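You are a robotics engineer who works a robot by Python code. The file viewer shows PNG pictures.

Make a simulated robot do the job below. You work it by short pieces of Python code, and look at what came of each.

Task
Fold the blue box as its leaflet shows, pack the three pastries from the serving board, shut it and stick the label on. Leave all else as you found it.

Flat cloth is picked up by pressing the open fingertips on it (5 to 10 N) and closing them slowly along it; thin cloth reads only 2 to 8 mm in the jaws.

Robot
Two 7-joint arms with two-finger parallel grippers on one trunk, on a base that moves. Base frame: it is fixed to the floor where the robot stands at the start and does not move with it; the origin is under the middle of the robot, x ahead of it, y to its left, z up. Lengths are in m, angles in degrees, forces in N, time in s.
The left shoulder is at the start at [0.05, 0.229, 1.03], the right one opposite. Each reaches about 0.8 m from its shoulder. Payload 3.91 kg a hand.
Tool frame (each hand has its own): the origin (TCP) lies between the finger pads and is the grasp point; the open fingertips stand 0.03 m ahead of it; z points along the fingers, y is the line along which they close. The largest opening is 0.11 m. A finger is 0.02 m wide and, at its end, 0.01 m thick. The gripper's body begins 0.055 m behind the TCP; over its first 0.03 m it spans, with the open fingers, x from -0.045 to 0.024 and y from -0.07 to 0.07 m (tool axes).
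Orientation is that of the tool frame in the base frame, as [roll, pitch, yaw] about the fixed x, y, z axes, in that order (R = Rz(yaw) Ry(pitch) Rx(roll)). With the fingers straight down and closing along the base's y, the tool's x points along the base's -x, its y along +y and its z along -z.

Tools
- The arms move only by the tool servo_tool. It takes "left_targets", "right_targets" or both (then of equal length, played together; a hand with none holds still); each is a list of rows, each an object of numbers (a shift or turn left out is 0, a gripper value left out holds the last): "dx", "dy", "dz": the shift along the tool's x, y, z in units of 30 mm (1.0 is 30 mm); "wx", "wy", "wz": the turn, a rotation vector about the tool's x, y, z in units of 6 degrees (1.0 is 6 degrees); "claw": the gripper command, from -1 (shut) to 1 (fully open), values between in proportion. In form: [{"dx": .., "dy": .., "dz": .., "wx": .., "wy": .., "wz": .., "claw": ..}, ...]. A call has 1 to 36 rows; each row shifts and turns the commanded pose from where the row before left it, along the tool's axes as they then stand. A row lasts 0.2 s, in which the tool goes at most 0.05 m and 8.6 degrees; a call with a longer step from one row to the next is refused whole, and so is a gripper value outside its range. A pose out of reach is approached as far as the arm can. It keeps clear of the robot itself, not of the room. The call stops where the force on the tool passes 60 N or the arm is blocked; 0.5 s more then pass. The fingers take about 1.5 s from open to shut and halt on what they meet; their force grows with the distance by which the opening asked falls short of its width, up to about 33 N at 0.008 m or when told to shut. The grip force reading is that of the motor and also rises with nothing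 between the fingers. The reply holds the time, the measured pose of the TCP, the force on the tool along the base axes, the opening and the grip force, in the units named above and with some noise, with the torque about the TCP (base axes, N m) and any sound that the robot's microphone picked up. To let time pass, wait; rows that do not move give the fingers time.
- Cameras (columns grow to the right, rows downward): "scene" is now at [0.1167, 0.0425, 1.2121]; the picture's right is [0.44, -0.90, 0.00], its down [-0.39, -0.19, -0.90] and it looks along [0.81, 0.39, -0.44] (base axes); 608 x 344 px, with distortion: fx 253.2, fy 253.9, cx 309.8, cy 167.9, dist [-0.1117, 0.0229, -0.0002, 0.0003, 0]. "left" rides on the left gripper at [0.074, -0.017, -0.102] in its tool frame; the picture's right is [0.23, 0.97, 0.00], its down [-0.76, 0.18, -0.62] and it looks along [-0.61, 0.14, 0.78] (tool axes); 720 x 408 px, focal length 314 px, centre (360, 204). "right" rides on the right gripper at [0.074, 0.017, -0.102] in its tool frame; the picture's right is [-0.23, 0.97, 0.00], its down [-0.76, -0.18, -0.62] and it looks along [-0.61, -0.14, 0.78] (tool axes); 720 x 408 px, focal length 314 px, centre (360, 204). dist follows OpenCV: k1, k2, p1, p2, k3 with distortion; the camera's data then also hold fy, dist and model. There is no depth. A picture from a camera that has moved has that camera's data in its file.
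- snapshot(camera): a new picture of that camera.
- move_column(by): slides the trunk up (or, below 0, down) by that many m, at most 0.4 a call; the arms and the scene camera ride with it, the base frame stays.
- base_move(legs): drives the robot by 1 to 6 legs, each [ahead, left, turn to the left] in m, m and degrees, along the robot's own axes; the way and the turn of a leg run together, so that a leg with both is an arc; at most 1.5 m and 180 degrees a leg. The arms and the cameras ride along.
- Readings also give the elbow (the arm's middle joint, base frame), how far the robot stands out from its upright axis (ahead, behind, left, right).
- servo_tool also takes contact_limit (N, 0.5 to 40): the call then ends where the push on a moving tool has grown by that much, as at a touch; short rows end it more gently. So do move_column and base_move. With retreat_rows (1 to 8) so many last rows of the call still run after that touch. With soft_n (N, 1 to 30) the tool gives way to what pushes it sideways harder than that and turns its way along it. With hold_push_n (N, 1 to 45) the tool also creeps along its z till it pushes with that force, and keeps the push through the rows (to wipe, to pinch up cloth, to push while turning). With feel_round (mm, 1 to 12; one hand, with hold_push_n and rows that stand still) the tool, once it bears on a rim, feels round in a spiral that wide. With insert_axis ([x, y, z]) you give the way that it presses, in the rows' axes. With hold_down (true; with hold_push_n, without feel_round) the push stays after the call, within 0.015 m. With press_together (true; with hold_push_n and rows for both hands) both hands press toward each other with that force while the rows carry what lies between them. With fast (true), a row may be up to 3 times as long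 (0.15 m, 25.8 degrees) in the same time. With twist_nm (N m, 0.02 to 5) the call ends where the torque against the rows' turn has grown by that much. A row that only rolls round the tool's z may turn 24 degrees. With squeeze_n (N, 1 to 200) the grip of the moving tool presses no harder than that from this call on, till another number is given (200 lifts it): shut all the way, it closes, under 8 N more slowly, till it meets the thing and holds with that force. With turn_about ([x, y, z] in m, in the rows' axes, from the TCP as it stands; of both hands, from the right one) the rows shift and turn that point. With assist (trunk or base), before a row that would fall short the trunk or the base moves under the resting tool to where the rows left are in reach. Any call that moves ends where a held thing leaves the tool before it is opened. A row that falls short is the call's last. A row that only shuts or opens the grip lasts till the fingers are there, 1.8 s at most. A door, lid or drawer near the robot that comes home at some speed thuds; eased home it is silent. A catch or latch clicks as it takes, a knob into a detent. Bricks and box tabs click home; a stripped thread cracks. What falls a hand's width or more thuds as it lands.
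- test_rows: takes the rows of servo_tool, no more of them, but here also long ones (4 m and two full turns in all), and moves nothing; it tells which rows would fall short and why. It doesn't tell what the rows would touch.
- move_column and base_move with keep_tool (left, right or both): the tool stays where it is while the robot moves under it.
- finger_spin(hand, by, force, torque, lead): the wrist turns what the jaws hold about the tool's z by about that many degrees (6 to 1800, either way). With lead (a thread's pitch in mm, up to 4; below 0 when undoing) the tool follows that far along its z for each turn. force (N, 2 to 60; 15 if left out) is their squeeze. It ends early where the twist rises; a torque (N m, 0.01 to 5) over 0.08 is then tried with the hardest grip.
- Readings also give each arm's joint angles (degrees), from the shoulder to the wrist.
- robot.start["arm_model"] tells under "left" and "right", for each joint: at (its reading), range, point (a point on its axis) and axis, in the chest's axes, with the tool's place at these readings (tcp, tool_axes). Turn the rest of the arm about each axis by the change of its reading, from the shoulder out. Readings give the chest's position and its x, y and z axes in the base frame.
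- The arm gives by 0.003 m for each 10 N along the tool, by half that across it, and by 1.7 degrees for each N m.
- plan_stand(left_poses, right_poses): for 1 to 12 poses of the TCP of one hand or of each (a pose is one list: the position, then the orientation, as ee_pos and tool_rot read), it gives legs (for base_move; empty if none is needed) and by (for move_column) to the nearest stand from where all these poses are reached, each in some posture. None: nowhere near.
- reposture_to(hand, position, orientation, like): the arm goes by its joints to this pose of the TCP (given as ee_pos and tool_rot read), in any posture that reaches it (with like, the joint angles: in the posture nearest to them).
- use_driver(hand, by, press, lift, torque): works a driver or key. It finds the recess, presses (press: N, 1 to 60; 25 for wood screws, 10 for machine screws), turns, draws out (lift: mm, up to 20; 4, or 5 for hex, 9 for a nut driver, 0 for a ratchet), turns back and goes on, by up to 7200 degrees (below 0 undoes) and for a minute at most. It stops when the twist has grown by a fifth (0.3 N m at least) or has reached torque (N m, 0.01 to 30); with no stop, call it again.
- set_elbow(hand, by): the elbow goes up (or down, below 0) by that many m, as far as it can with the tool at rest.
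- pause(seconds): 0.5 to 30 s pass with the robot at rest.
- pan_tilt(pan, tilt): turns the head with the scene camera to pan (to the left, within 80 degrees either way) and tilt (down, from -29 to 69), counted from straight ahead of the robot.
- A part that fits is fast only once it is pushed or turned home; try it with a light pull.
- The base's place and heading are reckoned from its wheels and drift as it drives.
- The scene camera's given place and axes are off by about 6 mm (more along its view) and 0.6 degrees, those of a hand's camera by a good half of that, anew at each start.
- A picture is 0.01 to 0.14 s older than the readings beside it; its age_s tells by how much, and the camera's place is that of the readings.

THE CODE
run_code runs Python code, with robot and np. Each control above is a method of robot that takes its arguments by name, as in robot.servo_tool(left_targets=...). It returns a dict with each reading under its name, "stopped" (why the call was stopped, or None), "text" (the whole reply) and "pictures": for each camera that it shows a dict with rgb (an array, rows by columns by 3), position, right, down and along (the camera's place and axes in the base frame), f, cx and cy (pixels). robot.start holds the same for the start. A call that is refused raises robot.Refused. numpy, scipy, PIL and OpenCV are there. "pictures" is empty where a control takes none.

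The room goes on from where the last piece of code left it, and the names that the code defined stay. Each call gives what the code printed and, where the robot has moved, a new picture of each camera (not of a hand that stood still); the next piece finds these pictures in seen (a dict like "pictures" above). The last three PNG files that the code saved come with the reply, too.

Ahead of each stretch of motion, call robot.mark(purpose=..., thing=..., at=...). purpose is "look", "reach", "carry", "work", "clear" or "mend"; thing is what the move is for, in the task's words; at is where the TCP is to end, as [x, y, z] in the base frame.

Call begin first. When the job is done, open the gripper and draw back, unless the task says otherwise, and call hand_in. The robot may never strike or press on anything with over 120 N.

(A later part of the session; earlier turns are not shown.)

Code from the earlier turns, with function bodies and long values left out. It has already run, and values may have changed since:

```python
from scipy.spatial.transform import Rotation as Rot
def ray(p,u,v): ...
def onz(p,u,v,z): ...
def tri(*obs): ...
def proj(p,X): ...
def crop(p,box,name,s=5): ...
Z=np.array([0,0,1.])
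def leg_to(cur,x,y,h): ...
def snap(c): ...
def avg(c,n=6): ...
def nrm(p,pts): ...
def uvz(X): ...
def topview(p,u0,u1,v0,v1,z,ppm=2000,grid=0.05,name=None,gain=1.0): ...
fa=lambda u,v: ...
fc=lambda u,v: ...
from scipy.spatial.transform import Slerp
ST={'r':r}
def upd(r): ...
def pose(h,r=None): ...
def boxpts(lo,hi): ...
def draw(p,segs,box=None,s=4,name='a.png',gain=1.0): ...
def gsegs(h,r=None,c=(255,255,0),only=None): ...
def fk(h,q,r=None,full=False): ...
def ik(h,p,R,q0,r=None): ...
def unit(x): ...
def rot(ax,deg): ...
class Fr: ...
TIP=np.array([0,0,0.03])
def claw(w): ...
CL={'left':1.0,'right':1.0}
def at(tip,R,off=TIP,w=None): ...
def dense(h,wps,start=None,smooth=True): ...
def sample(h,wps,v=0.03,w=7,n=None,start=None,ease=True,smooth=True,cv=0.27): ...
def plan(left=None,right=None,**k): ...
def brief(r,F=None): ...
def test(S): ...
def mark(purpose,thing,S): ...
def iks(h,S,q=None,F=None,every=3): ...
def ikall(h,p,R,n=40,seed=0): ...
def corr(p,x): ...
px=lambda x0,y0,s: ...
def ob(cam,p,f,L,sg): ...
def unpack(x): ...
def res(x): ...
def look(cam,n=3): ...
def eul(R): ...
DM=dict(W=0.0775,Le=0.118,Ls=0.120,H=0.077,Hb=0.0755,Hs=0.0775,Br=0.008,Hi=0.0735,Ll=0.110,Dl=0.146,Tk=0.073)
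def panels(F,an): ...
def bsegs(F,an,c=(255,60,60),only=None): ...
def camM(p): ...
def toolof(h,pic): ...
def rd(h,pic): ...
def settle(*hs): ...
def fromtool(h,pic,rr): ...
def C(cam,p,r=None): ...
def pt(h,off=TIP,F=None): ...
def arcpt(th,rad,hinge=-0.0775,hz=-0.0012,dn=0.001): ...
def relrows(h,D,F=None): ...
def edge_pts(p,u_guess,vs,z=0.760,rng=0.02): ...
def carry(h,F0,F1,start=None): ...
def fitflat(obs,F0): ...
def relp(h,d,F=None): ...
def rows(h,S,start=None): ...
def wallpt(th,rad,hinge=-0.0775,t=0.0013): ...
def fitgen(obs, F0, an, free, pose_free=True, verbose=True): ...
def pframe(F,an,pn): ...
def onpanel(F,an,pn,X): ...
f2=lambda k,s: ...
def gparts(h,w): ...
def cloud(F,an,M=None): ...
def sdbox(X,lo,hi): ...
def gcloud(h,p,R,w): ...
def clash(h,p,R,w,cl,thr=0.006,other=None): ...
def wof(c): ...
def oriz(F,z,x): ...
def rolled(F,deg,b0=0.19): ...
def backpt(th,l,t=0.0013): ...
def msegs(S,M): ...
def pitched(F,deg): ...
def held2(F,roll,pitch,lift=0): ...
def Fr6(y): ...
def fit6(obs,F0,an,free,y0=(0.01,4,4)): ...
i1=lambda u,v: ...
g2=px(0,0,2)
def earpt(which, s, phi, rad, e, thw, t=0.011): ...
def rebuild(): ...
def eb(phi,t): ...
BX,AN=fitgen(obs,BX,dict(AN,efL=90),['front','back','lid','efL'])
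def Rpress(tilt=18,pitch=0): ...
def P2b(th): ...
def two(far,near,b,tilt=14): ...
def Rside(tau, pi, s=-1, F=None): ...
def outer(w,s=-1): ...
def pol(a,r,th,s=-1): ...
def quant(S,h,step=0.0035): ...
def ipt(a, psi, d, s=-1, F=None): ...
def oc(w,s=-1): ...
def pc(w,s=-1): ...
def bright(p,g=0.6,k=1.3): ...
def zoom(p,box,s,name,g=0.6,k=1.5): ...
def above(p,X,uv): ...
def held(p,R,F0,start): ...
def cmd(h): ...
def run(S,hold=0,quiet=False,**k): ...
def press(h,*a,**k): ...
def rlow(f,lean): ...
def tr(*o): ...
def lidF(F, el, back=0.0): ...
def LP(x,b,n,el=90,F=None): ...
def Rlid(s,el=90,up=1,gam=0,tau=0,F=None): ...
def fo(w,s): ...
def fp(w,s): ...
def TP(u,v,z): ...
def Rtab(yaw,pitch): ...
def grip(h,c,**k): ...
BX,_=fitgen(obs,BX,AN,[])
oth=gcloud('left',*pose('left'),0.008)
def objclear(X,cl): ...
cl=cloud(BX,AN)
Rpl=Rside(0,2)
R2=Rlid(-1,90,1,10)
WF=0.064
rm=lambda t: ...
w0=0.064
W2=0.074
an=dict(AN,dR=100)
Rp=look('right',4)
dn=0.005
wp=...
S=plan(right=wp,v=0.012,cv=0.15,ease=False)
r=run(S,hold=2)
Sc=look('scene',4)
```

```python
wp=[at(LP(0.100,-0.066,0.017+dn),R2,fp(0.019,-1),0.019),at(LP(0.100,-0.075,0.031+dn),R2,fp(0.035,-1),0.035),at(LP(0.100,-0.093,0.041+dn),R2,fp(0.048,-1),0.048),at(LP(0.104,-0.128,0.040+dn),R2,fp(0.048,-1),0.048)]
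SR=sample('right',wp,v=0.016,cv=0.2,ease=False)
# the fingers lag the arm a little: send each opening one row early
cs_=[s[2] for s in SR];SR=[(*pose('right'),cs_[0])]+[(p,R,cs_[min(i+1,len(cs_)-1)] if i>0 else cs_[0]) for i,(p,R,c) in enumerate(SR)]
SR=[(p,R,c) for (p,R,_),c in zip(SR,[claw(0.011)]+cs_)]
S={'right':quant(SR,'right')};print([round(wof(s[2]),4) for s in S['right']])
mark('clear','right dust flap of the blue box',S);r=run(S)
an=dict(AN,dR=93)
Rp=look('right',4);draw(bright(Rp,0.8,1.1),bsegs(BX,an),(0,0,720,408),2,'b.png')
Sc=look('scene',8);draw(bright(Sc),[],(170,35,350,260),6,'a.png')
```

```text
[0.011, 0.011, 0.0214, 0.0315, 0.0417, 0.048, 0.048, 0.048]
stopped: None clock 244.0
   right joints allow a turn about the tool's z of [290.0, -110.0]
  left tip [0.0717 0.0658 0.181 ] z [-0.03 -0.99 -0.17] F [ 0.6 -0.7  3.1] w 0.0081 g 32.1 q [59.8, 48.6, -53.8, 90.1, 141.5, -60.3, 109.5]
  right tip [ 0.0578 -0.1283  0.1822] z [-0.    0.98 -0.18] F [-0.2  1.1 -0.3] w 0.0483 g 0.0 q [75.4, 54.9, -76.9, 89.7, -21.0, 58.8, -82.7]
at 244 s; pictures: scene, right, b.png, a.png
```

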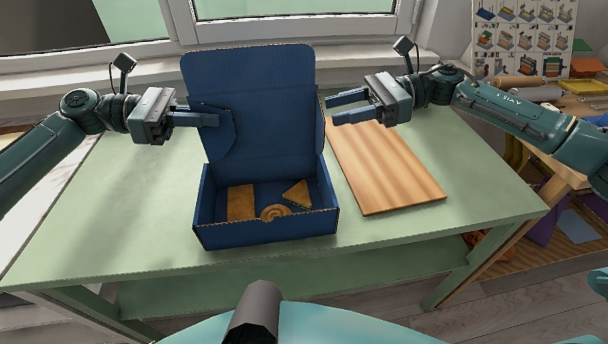

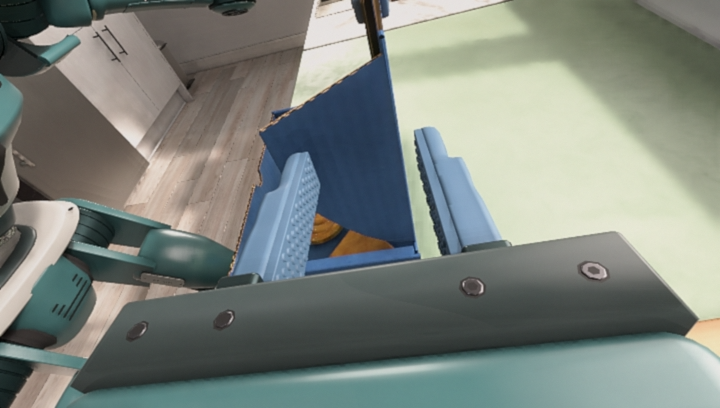

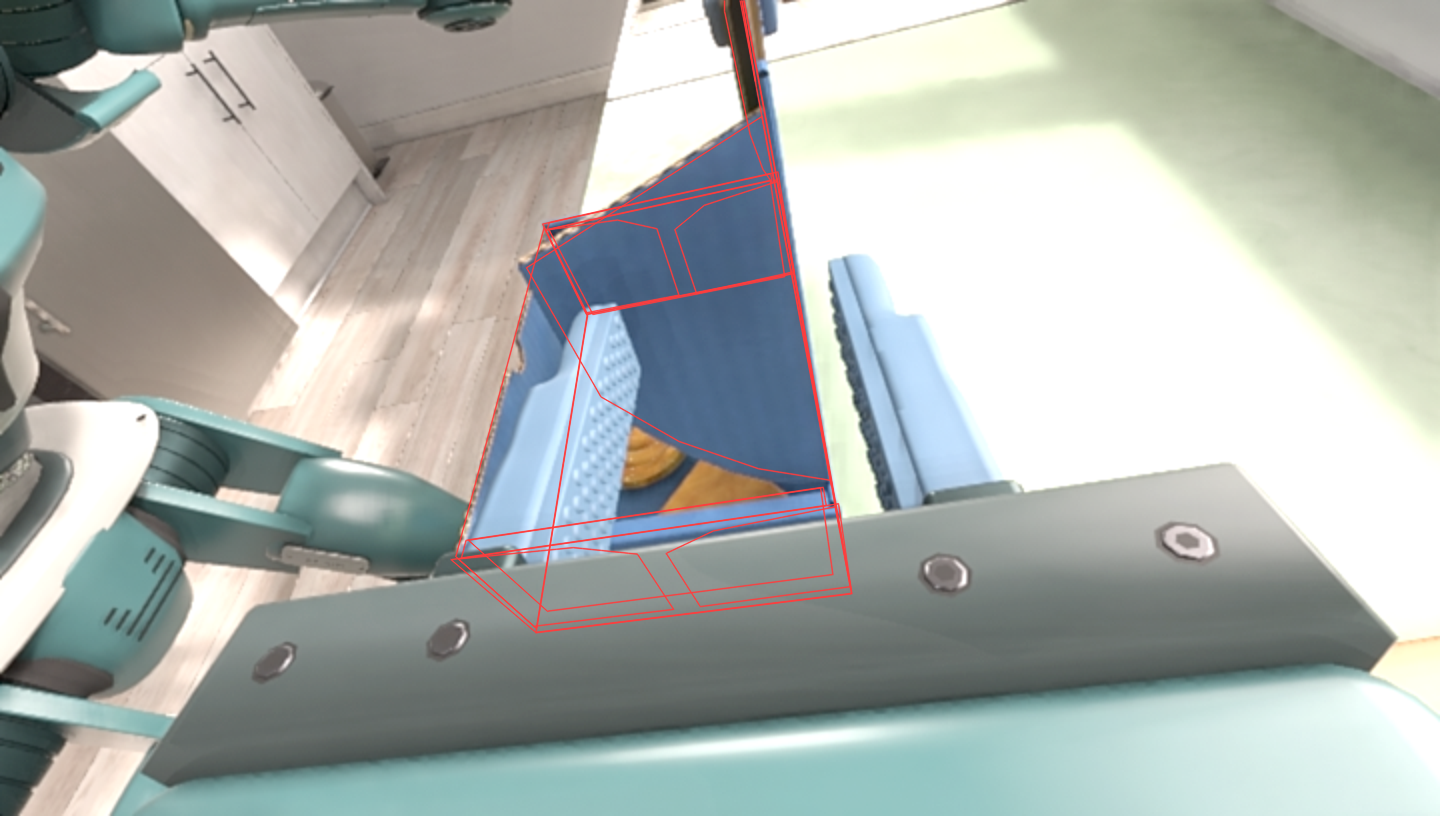

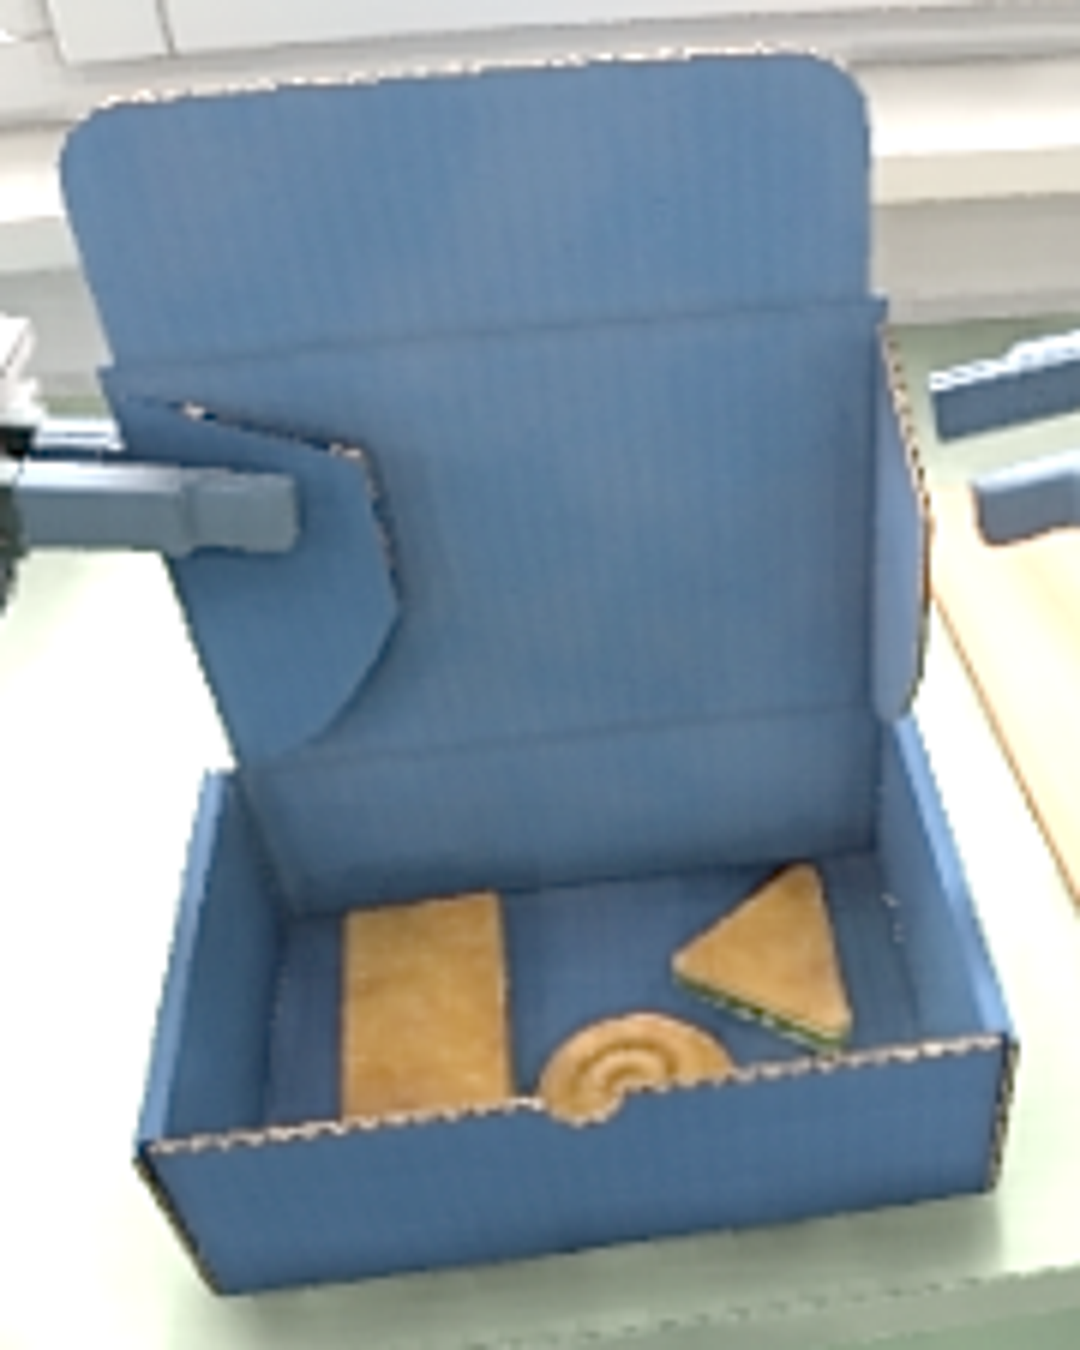

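```python
g6=px(170,35,6)
obs=[(Sc,None,(-0.0789,0.1195,-0.0025),g6(218,1293)),(Sc,None,(-0.0789,-0.1195,-0.0025),g6(995,1190)),(Sc,None,(0.076,-0.1115,0),g6(878,850)),
(Sc,None,(0.0775,0.1214,0.079),g6(205,770)),(Sc,None,(-0.0775,0.1214,0.078),g6(135,1160)),(Sc,None,(-0.0775,-0.1214,0.078),g6(1020,1043)),
(Sc,'lid',(0.303,0.11),g6(100,370)),(Sc,'lid',(0.303,-0.11),g6(888,298)),(Sc,'dR',(0.272,-0.177),g6(930,520)),
(Rp,'dR',(0.272,-0.177),g2(521,265)),(Rp,'lid',(0.303,-0.11),g2(763,66)),(Rp,None,(0.0775,-0.1214,0.079),g2(838,512)),(Rp,None,(-0.0775,0.1214,0.079),g2(546,224))]
BX,an=fitgen(obs,BX,dict(AN,dR=90),['lid','dR'])
for p,pn,X,uv in obs: print(pn,X,(proj(p,onpanel(BX,an,pn,X))[0]-uv).round(1))
X,e=tri((Sc,*g6(930,520)),(Rp,*g2(521,265)));print('flap corner',BX.inv(X),e)
X,e=tri((Sc,*g6(888,298)),(Rp,*g2(763,66)));print('lid corner',BX.inv(X),e)
AN.update(an);draw(bright(Sc),bsegs(BX,AN),(170,35,350,260),6,'a.png')
zoom(Rp,(300,190,440,290),9,'b.png',0.7,1.5);print(pt('left'),(pose('left')[1].T@BX.M).round(3),ST['r']['left_torque'])
```

```text
[0.6888 0.476  0.364 ] {'lid': -1.2, 'dR': 89.9} rms 2.02
None (-0.0789, 0.1195, -0.0025) [0.9 1.6]
None (-0.0789, -0.1195, -0.0025) [-1.3  1.3]
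None (0.076, -0.1115, 0) [-0.6  0.2]
None (0.0775, 0.1214, 0.079) [-0.4 -0.8]
None (-0.0775, 0.1214, 0.078) [-0.8 -1.1]
None (-0.0775, -0.1214, 0.078) [-1.2 -0.6]
lid (0.303, 0.11) [-0.2  0.1]
lid (0.303, -0.11) [-1.   0.4]
dR (0.272, -0.177) [-0.6 -0.3]
dR (0.272, -0.177) [2.8 1.1]
lid (0.303, -0.11) [1.  8.2]
None (0.0775, -0.1214, 0.079) [-1.6 -4.3]
None (-0.0775, 0.1214, 0.079) [-2.1 -1.7]
flap corner [ 0.0083 -0.1104  0.1954] [0.0004769376158455444, 0.0004769376158456713]
lid corner [ 0.0762 -0.1111  0.2278] [0.0013871453840935714, 0.001387145384093601]
[0.0724 0.0646 0.181 ] [[-0.01  -0.17   0.985]
 [-1.     0.024 -0.006]
 [-0.023 -0.985 -0.17 ]] [-0.12, 0.05, -0.05]
at 244 s; pictures: a.png, b.png
```

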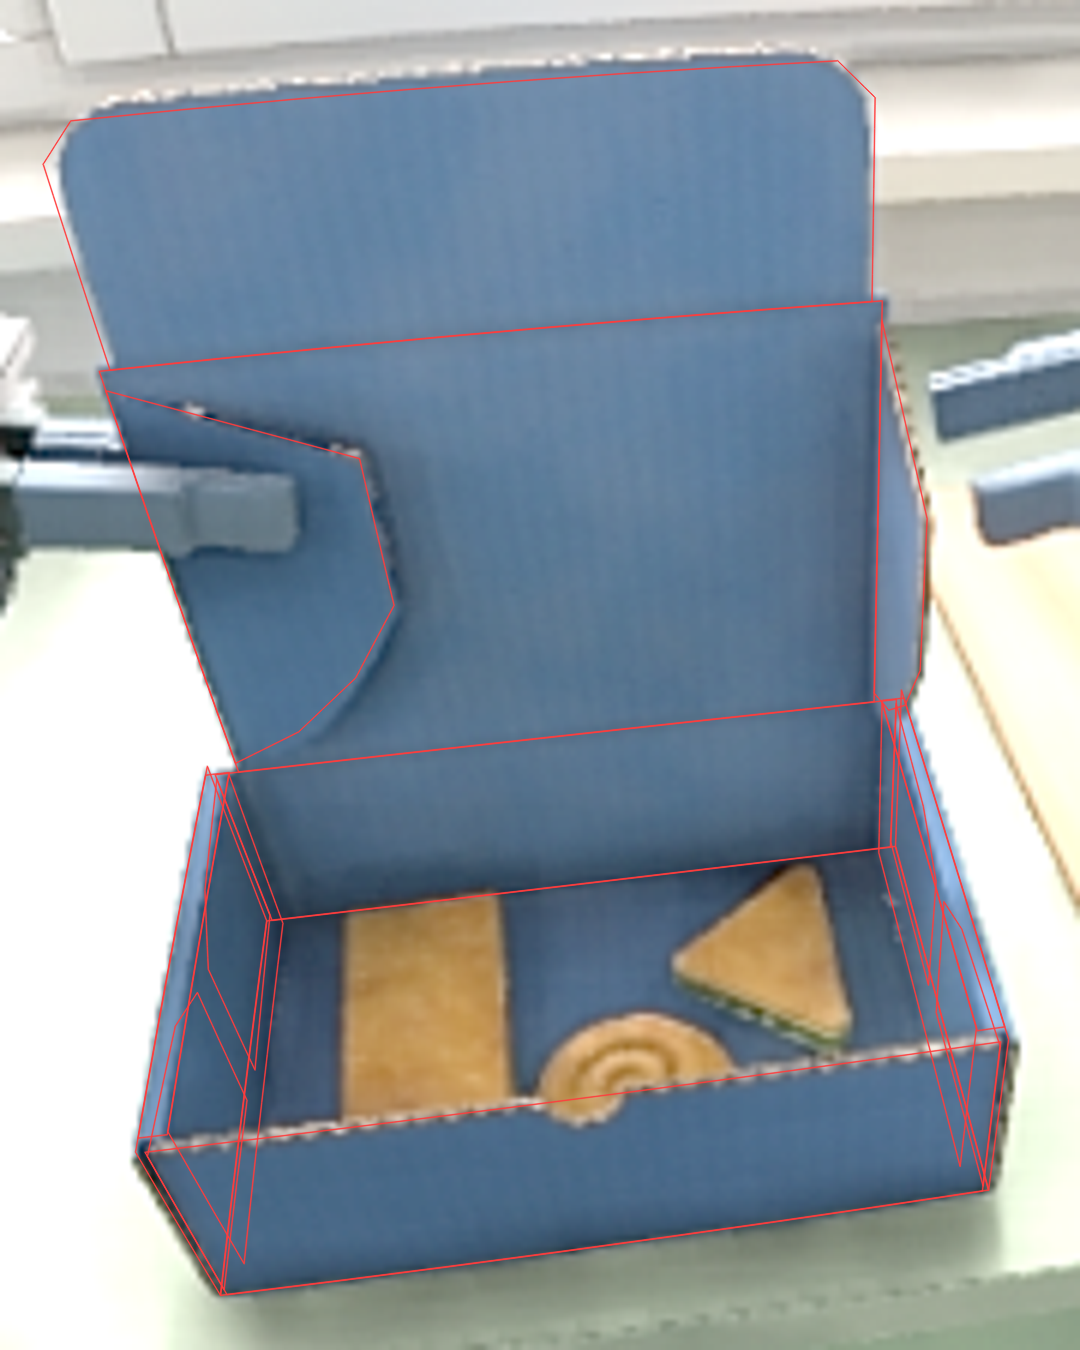

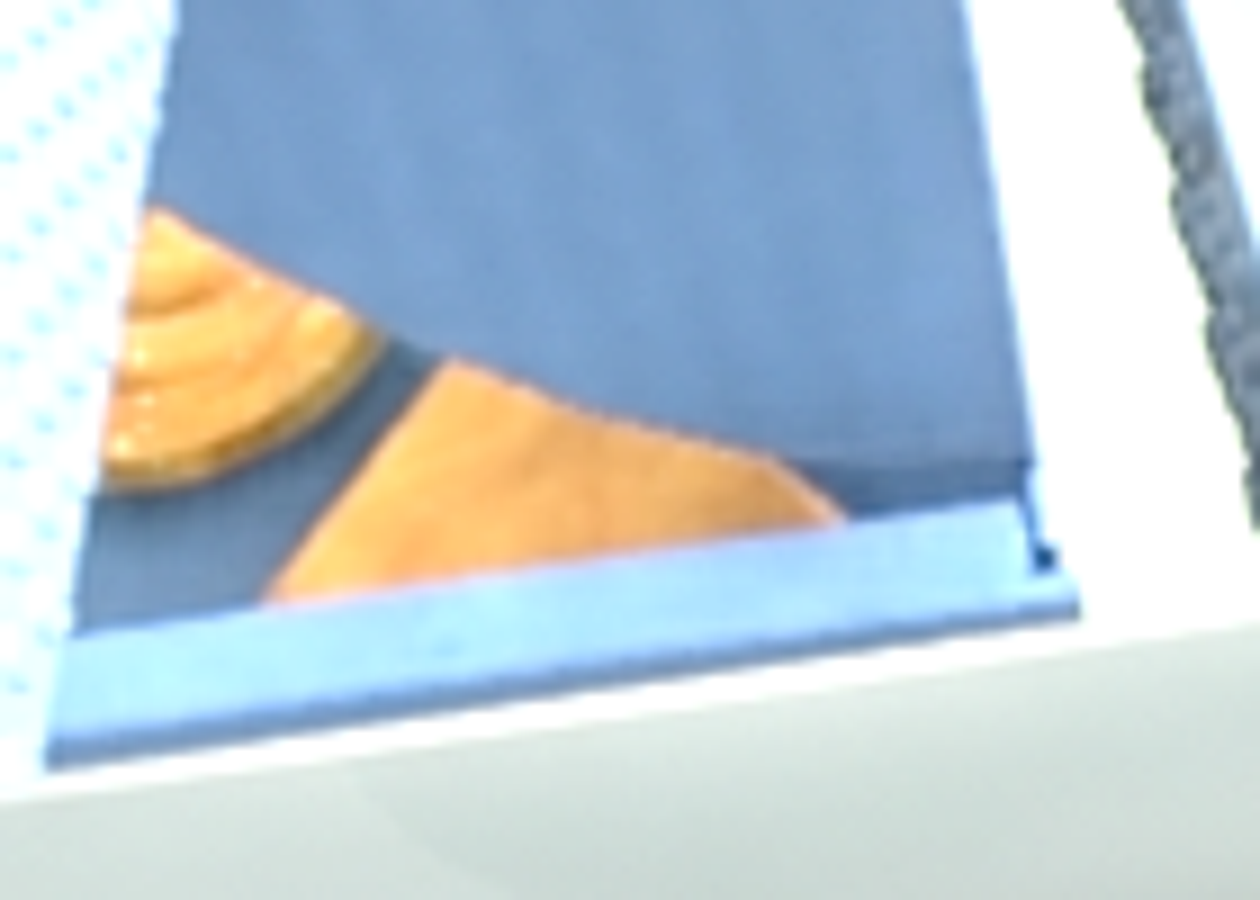

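```python
DM['Tk']=0.068;DM['Dl']=0.150
HG=(0.0765,0.0765)
def lidF(F,el,back=0.0):
    o=F.P(HG[0],0,HG[1]);e=np.radians(el);ex=-np.cos(e)*F.a+np.sin(e)*Z;en=-np.sin(e)*F.a-np.cos(e)*Z
    return o,ex,en
def swing(p,R,deg,F=None):
    F=F or BX;o=F.P(HG[0],0,HG[1]);Q=rot(F.b,-deg);return (o+Q@(p-o),Q@R)
print(swing(LP(0.1,0,0),np.eye(3),40)[0]-LP(0.1,0,0,50))
L90=cmd('left');R2=Rlid(-1,90,1,10);w=0.048
Rg=at(LP(0.102,-0.101,0.041),R2,fp(w,-1))
pR,RR=pose('right')
SL=[(*L90,-1.0)]*2;SR=[(pR+(Rg[0]-pR)*f,R2,CL['right']) for f in (0.5,1.0)]
for d in (2,6,11,16.5,22,27.5,33,37.5,40):
    SL.append((*swing(*L90,d),-1.0));SR.append((*swing(Rg[0],Rg[1],d),CL['right']))
for i,((p,R,c),(p2,R2_,c2),d) in enumerate(zip(SL,SR,(0,0,2,6,11,16.5,22,27.5,33,37.5,40))):
    cl=cloud(BX,dict(AN,lid=-1+d,dR=103));f=lambda o:{k:v for k,v in o.items() if k.split('/')[1] not in('lid','dL','dR')}
    print(i,f(clash('left',p,R,0.008,cl,0.02)),f(clash('right',p2,R2_,w,cl,0.02)))
S={'right':SR,'left':SL};test(S);iks('left',SL);iks('right',SR)
```

```text
[ 0. -0.  0.]
0 {} {}
1 {} {}
2 {} {}
3 {} {}
4 {} {}
5 {} {}
6 {} {}
7 {} {}
8 {} {}
9 {} {}
10 {} {}
every row is in reach
0 [ 60.  49. -54.  91. 141. -59. 110.] err 0.0 0.0 elbow [0.51 0.91 0.93]
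3 [ 58.  51. -53.  95. 140. -57. 106.] err 0.0 0.0 elbow [0.5  0.92 0.92]
6 [ 51.  55. -49. 105. 137. -51.  92.] err 0.0 0.0 elbow [0.47 0.93 0.91]
9 [ 42.  58. -44. 112. 136. -45.  76.] err 0.0 0.0 elbow [0.45 0.94 0.9 ]
10 [ 40.  58. -43. 113. 135. -45.  73.] err 0.0 0.0 elbow [0.44 0.94 0.9 ]
0 [ 75.  54. -77.  91. -21.  57. -82.] err 0.0 0.0 elbow [ 0.49 -0.01  0.98]
3 [ 74.  54. -76.  95. -23.  52. -87.] err 0.0 0.0 elbow [ 0.49 -0.01  0.97]
6 [  67.   59.  -73.  104.  -25.   46. -102.] err 0.0 0.0 elbow [ 0.46 -0.03  0.96]
9 [  59.   62.  -68.  110.  -26.   41. -120.] err 0.0 0.0 elbow [ 0.44 -0.04  0.95]
10 [  58.   63.  -68.  111.  -26.   40. -123.] err 0.0 0.0 elbow [ 0.44 -0.04  0.95]
at 244 s; pictures: scene
```

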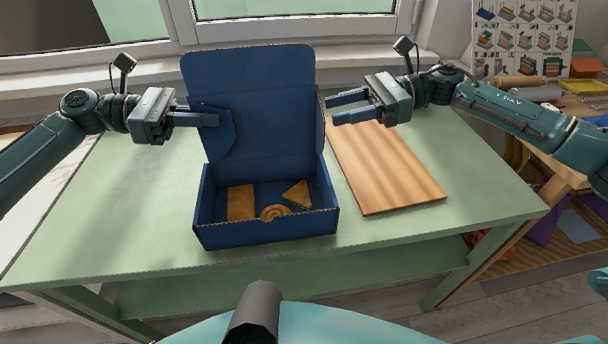

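```python
mark('work','lid of the blue box (dust flaps inside)',S);r=run(S);print(r['left_torque'],r['right_torque'])
an=dict(AN,lid=37,dR=102)
Rp=look('right',4);draw(bright(Rp,0.8,1.1),bsegs(BX,an),(0,0,720,408),2,'b.png')
Lp=look('left',4);draw(bright(Lp,0.8,1.1),bsegs(BX,an),(0,0,720,408),2,'c.png')
Sc=look('scene',8);draw(bright(Sc),bsegs(BX,an),(150,70,390,270),6,'a.png')
```

```text
stopped: None clock 246.7
   left joints allow a turn about the tool's z of [260.0, -120.0]
   right joints allow a turn about the tool's z of [350.0, -80.0]
  left tip [0.0041 0.0632 0.1544] z [ 0.1  -0.99 -0.14] F [-1.   1.4  5.4] w 0.0081 g 31.9 q [40.9, 58.7, -44.1, 112.2, 136.8, -44.7, 71.7]
  right tip [-0.0047 -0.1009  0.1433] z [ 0.12  0.98 -0.13] F [-0.3 -1.7  0.4] w 0.0483 g 0.2 q [58.2, 62.9, -68.7, 111.3, -25.5, 39.0, -123.8]
[-0.28, 0.0, -0.3] [-0.01, 0.02, 0.01]
at 247 s; pictures: scene, right, left, b.png, c.png, a.png
```

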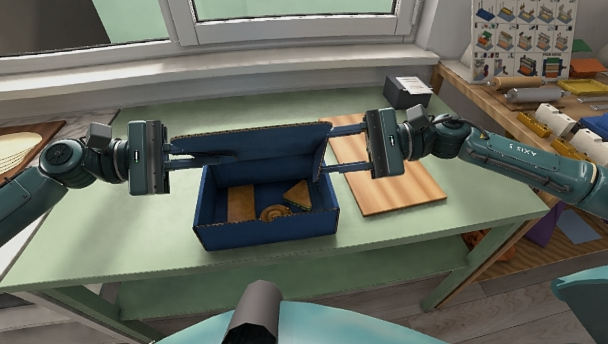

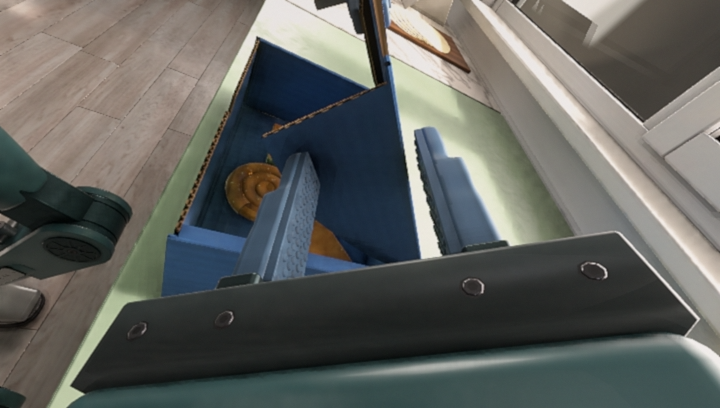

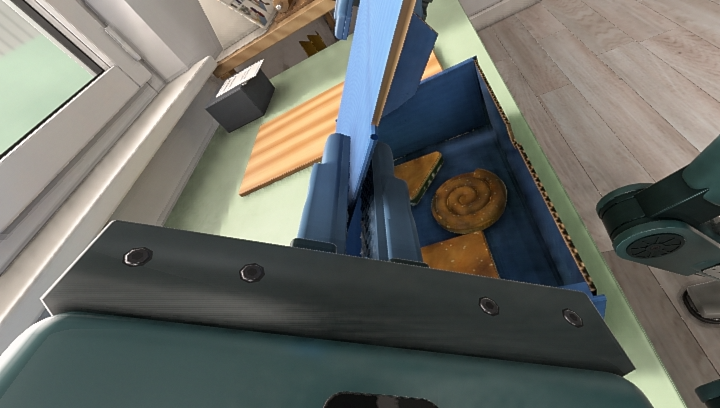

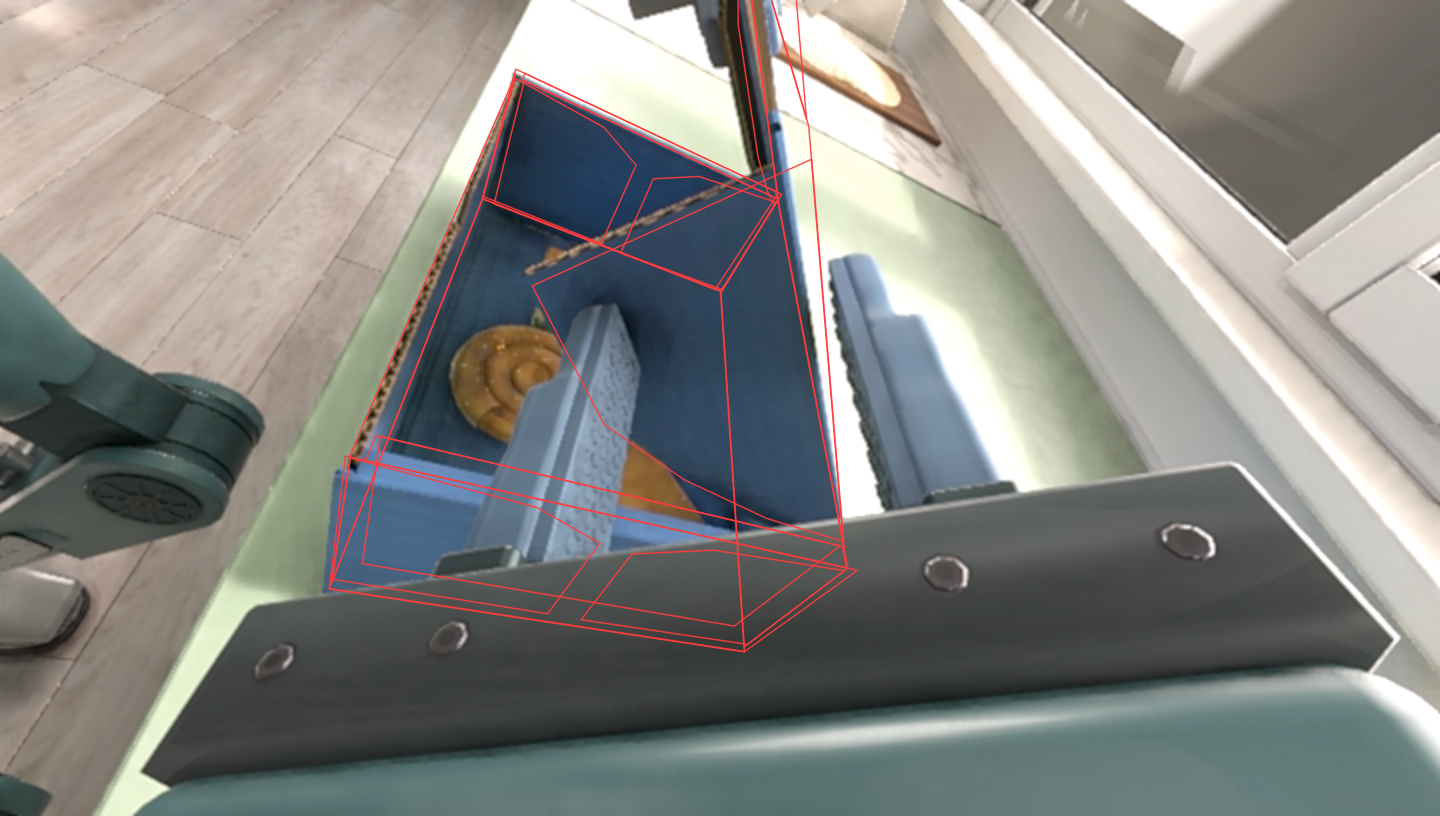

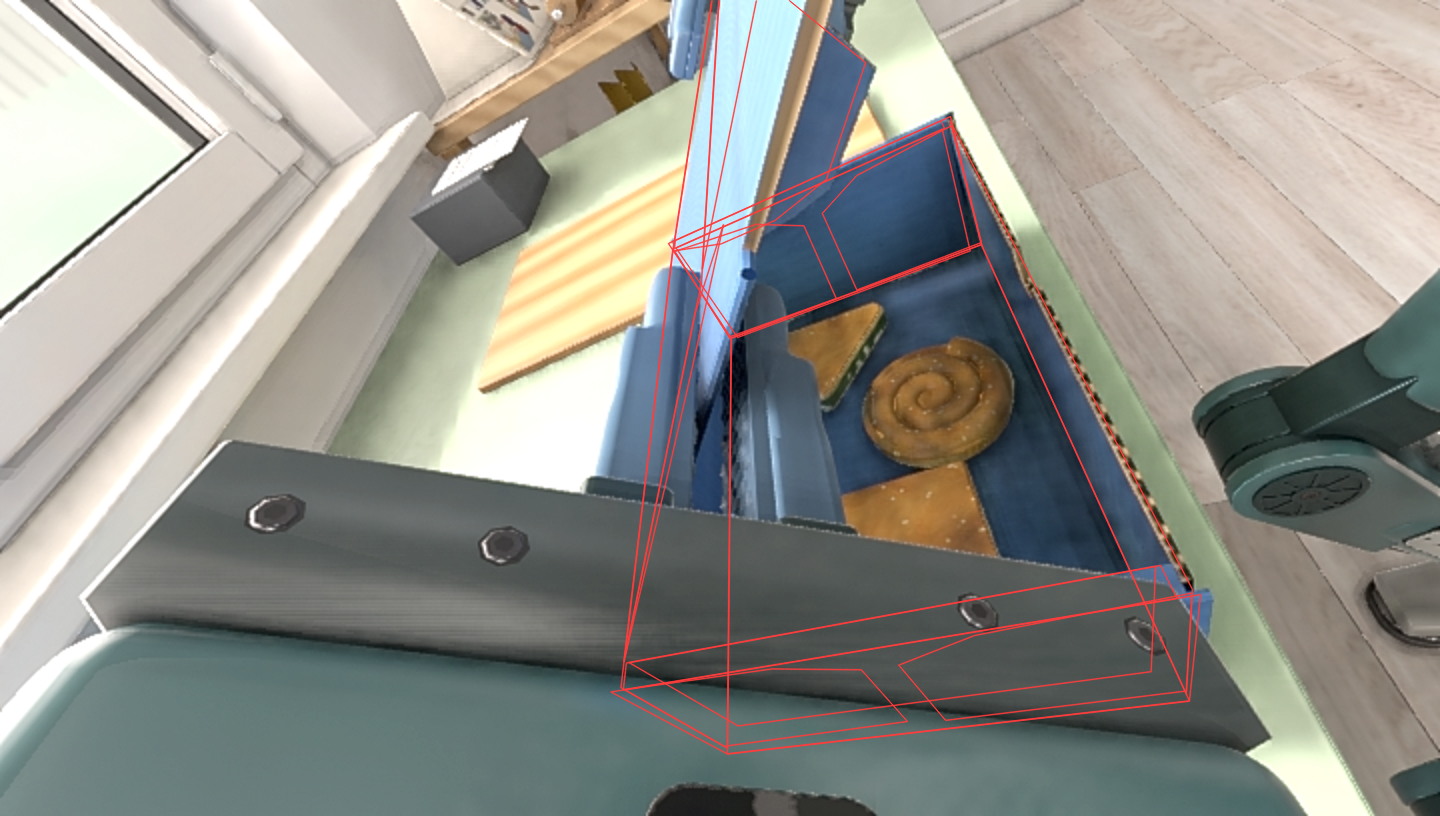

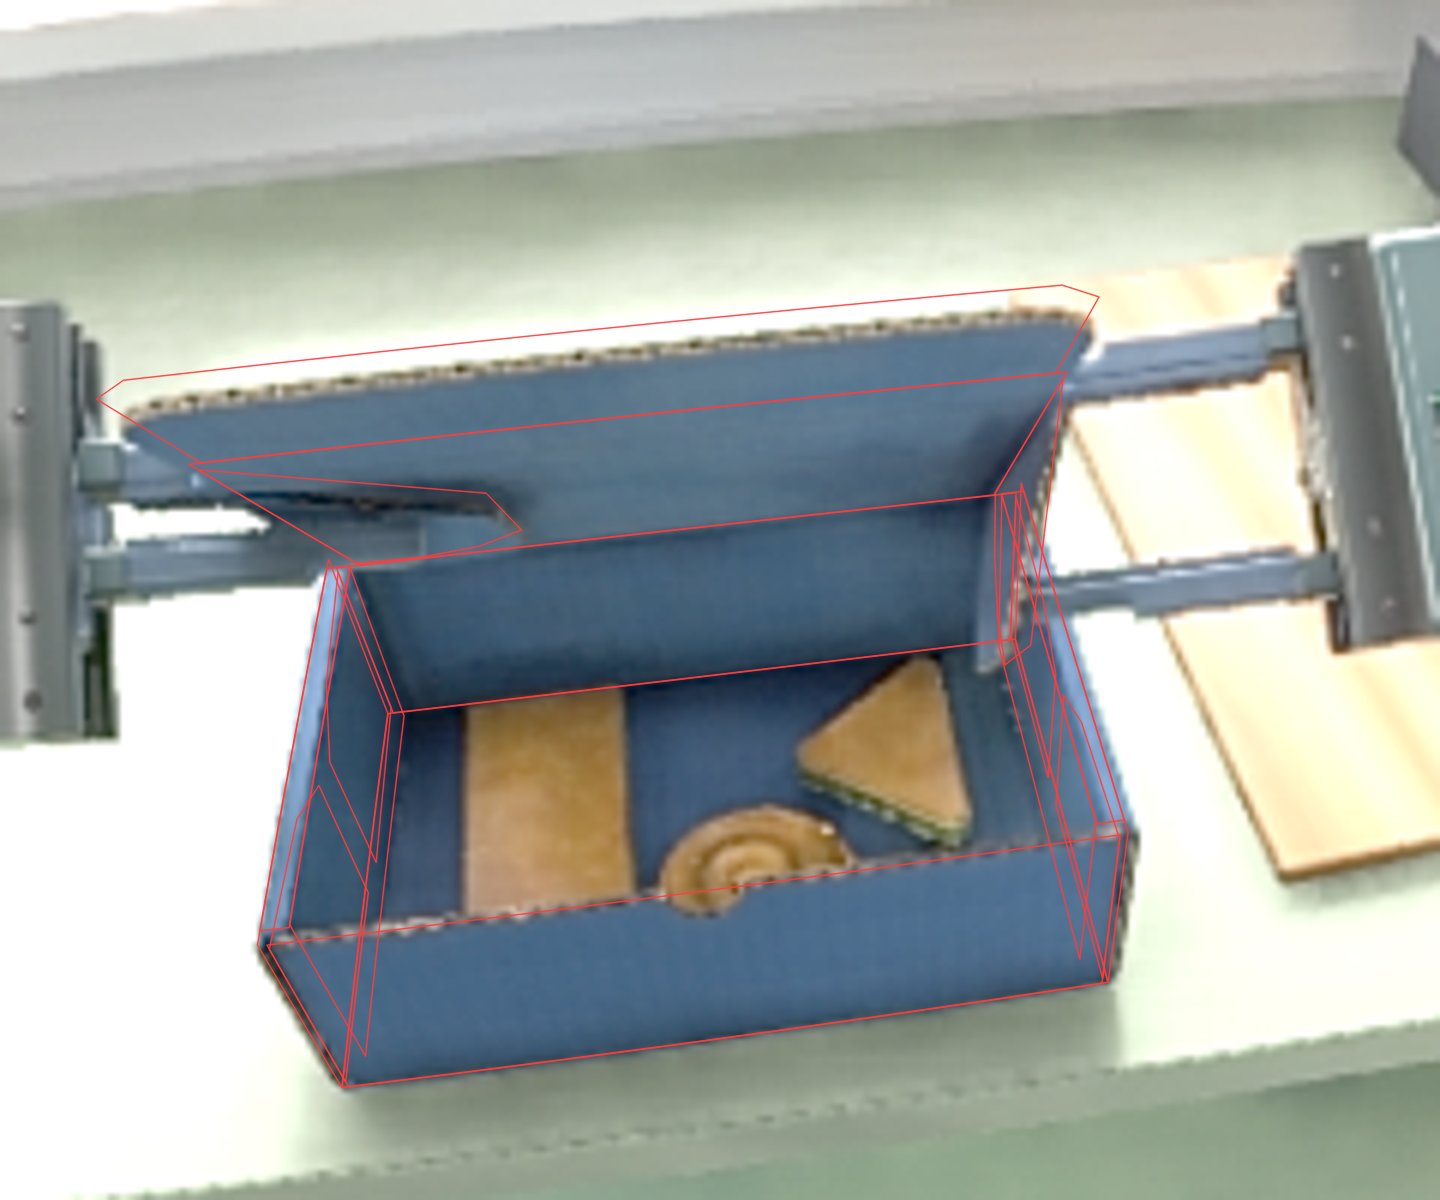

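```python
gq=px(150,70,6)
def onb(p,uv,b):
    o,d=ray(p,*uv);o2=BX.inv(o);d2=d@BX.M;return o2+d2*(b-o2[1])/d2[1]
o,d=ray(Sc,*gq(600,352));o2=BX.inv(o);d2=d@BX.M
for t in (0.38,0.39,0.40,0.41):
    X=o2+d2*t*0.9;print(X.round(4),np.hypot(X[0]-HG[0],X[2]-HG[1]).round(4),np.degrees(np.arctan2(X[2]-HG[1],HG[0]-X[0])).round(1))
X,e=tri((Lp,*g2(748,273)),(Sc,*gq(192,490)));print('left lid corner',BX.inv(X),e)
X,e=tri((Rp,*g2(777,127)),(Sc,*gq(1066,392)));X=BX.inv(X);print('right lid corner',X,e,np.hypot(X[0]-HG[0],X[2]-HG[1]),np.degrees(np.arctan2(X[2]-HG[1],HG[0]-X[0])))
AN.update(lid=39.5,dR=91)
LL=0.151
def tuckpt(el,be,d,b):
    o,ex,en=lidF(BX,el);_,et,nt=lidF(BX,el-be);return o+LL*ex+d*et+b*BX.b,et,nt
TC=np.array([[x,y,0.03] for x in (-0.009,0.009) for y in (-0.009,0.009)])
def ontuck(el,be,d,b,R,gap=0.0):
    X,et,nt=tuckpt(el,be,d,b);c=TC[np.argmax((TC@R.T)@nt)];return (X-(0.0014+gap)*nt-R@c,R,0.0)
RT=Rside(15,28)
R0=pose('right')[1];Rm=Slerp([0,1],Rot.from_matrix([R0,RT]));rm=lambda t:Rm(t).as_matrix()
tr_=pt('right')
wp=[at(BX.P(tr_[0]-0.002,-0.135,tr_[2]+0.008),rm(0.02),w=0.048),at(BX.P(-0.015,-0.155,0.20),rm(0.2),w=0.035),at(BX.P(-0.03,-0.125,0.258),rm(0.55),w=0.015),at(BX.P(-0.042,-0.04,0.266),rm(0.9),w=0.0),ontuck(49.5,0,0.052,0.012,RT,0.008)]
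S=plan(right=wp,v=0.032,w=8);S['right']=quant(S['right'],'right');cl=cloud(BX,AN);oth=gcloud('left',*pose('left'),0.008)
for i,(p,R,c) in enumerate(S['right']): print(i,BX.inv(p+R@TIP).round(3),round(wof(c),3),clash('right',p,R,wof(c),cl,0.02,oth))
q=iks('right',S['right']);test(S)
wpF=[ontuck(49.5,be,0.052,0.012,RT) for be in (0,20,45,70,92,112)]
SF=sample('right',wpF,start=S['right'][-1][:2],v=0.014);q=iks('right',SF,q)
for be in (0,20,45,70,92,112):
    p,R,_=ontuck(49.5,be,0.052,0.012,RT);print(be,BX.inv(p+R@TIP).round(3),clash('right',p,R,0,cloud(BX,dict(AN,tuck=be)),0.015,oth))
for el,d in ((42,0.048),(35,0.044),(29,0.040),(23,0.036)):
    p,R,_=ontuck(el,112,d,0.012,RT);cc=cloud(BX,dict(AN,tuck=112,lid=89-el));pl,Rl=swing(*L90,89.5-el);q,e,a=ik('right',p,R,q)
    print(el,BX.inv(p+R@TIP).round(3),clash('right',p,R,0,cc,0.015),q.round(0),{k:v for k,v in clash('left',pl,Rl,0.008,cc,0.025).items() if k.split('/')[1] not in('lid','dL')})
```

```text
[-0.0441  0.0022  0.2321] 0.1969 52.2
[-0.0367  0.0031  0.2271] 0.1884 53.1
[-0.0292  0.0039  0.2221] 0.18 54.0
[-0.0218  0.0047  0.2171] 0.1716 55.0
left lid corner [-0.0226  0.1087  0.1909] [0.0003296695427147244, 0.00032966954271475746]
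right lid corner [-0.0206 -0.109   0.1907] [0.0001100525286160254, 0.00011005252861642611] 0.14993135206498076 49.62494923214591
0 [-0.005 -0.115  0.145] 0.048 {'tip/lid': 5, 'tip/dR': 1}
1 [-0.007 -0.136  0.152] 0.048 {}
2 [-0.011 -0.148  0.172] 0.042 {}
3 [-0.015 -0.155  0.197] 0.036 {}
4 [-0.017 -0.155  0.214] 0.031 {}
5 [-0.021 -0.15   0.23 ] 0.027 {}
6 [-0.025 -0.141  0.245] 0.022 {}
7 [-0.028 -0.131  0.255] 0.018 {}
8 [-0.031 -0.121  0.259] 0.014 {}
9 [-0.034 -0.105  0.262] 0.014 {'tip/tuck': 19}
10 [-0.037 -0.086  0.264] 0.007 {'tip/tuck': 19}
11 [-0.04  -0.064  0.266] 0.007 {'tip/tuck': 19}
12 [-0.042 -0.041  0.266] 0.0 {'tip/tuck': 20}
13 [-0.043 -0.016  0.26 ] 0.0 {'tip/tuck': 15}
14 [-0.041  0.009  0.249] 0.0 {'tip/tuck': 10, 'fin/tuck': 18}
15 [-0.04   0.02   0.243] 0.0 {'tip/tuck': 7, 'fin/tuck': 13}
0 [  58.   65.  -68.  111.  -25.   41. -125.] err 0.0 0.0 elbow [ 0.43 -0.04  0.95]
3 [  72.   71.  -66.  113.  -37.   53. -114.] err 0.0 0.0 elbow [ 0.41 -0.06  1.  ]
6 [  89.   65.  -66.  116.  -55.   64. -100.] err 0.0 0.0 elbow [ 0.44 -0.04  1.03]
9 [102.  53. -69. 119. -70.  74. -91.] err 0.0 0.0 elbow [ 0.49 -0.01  1.07]
12 [113.  34. -75. 119. -82.  83. -83.] err 0.0 0.0 elbow [0.54 0.07 1.14]
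15 [116.  19. -81. 115. -90.  84. -78.] err 0.0 0.0 elbow [0.57 0.15 1.16]
every row is in reach
0 [116.  19. -81. 115. -90.  84. -78.] err 0.0 0.0 elbow [0.57 0.15 1.16]
3 [116.  19. -81. 116. -91.  84. -77.] err 0.0 0.0 elbow [0.57 0.15 1.16]
6 [114.  18. -84. 122. -94.  83. -71.] err 0.0 0.0 elbow [0.57 0.15 1.15]
9 [ 111.   18.  -88.  125. -101.   81.  -67.] err 0.0 0.0 elbow [0.58 0.15 1.13]
12 [ 108.   18.  -91.  124. -105.   79.  -67.] err 0.0 0.0 elbow [0.59 0.15 1.12]
0 [-0.046  0.02   0.238] {'tip/tuck': -1, 'fin/tuck': 7}
20 [-0.058  0.02   0.225] {'tip/tuck': 0, 'fin/tuck': 12}
45 [-0.065  0.02   0.203] {'tip/tuck': 1}
70 [-0.063  0.02   0.181] {'tip/tuck': 1}
92 [-0.069  0.022  0.155] {'tip/tuck': 0}
112 [-0.055  0.022  0.144] {'tip/tuck': 0}
42 [-0.061  0.022  0.131] {'tip/tuck': -1} [ 107.   17.  -92.  126. -107.   79.  -65.] {'tip/tuck': 23, 'fin/tuck': 18}
35 [-0.066  0.022  0.119] {'tip/tuck': -1, 'fin/tuck': 14} [ 106.   17.  -94.  127. -109.   78.  -63.] {'tip/tuck': 23, 'fin/tuck': 18}
29 [-0.07   0.022  0.108] {'tip/tuck': -1, 'fin/tuck': 12} [ 105.   16.  -95.  128. -111.   78.  -62.] {'tip/tuck': 23, 'fin/tuck': 18, 'body/sL': 25}
23 [-0.072  0.022  0.098] {'tip/tuck': -1, 'fin/lid': 15, 'fin/tuck': 10, 'tip/front': 13} [ 104.   16.  -96.  129. -113.   78.  -60.] {'tip/tuck': 23, 'fin/tuck': 18, 'fin/sL': 18, 'fin/brL': 16, 'fin/iL': 17, 'carr/sL': 24, 'carr/brL': 24, 'body/front': 24, 'body/efL': 23, 'body/sL': 21, 'body/brL': 22}
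at 247 s; pictures: scene
```

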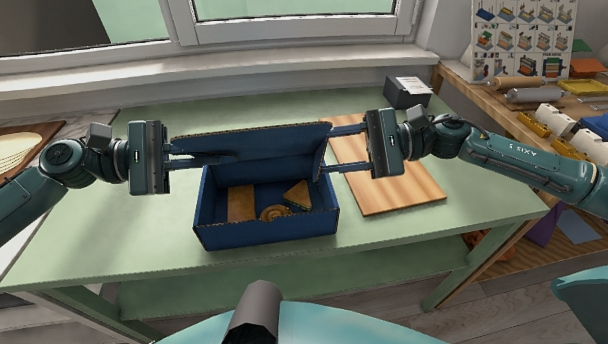

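```python
LL=0.150
wp[-1]=ontuck(49.6,-2,0.050,0.012,RT,0.006)
S=plan(right=wp,v=0.032,w=8);S['right']=quant(S['right'],'right')
mark('reach','tuck flap of the blue box',S);r=run(S)
Rp=look('right',3);draw(bright(Rp,0.8,1.1),bsegs(BX,AN),(0,0,720,408),2,'b.png')
Lp=look('left',3);draw(bright(Lp,0.8,1.1),bsegs(BX,AN),(0,0,720,408),2,'c.png')
```

```text
stopped: None clock 250.2
   right joints allow a turn about the tool's z of [250.0, -90.0]
  left tip [0.006  0.064  0.1543] z [ 0.1  -0.98 -0.14] F [-0.   0.8  5.6] w 0.0081 g 31.8 q [40.9, 58.7, -44.3, 112.3, 136.6, -44.3, 71.8]
  right tip [-0.0367  0.0212  0.2404] z [ 0.46  0.23 -0.85] F [ 0.  -0.4  0.3] w 0.0 g 24.6 q [115.6, 18.5, -81.6, 114.2, -90.4, 83.7, -78.7]
at 250 s; pictures: scene, right, b.png, c.png
```

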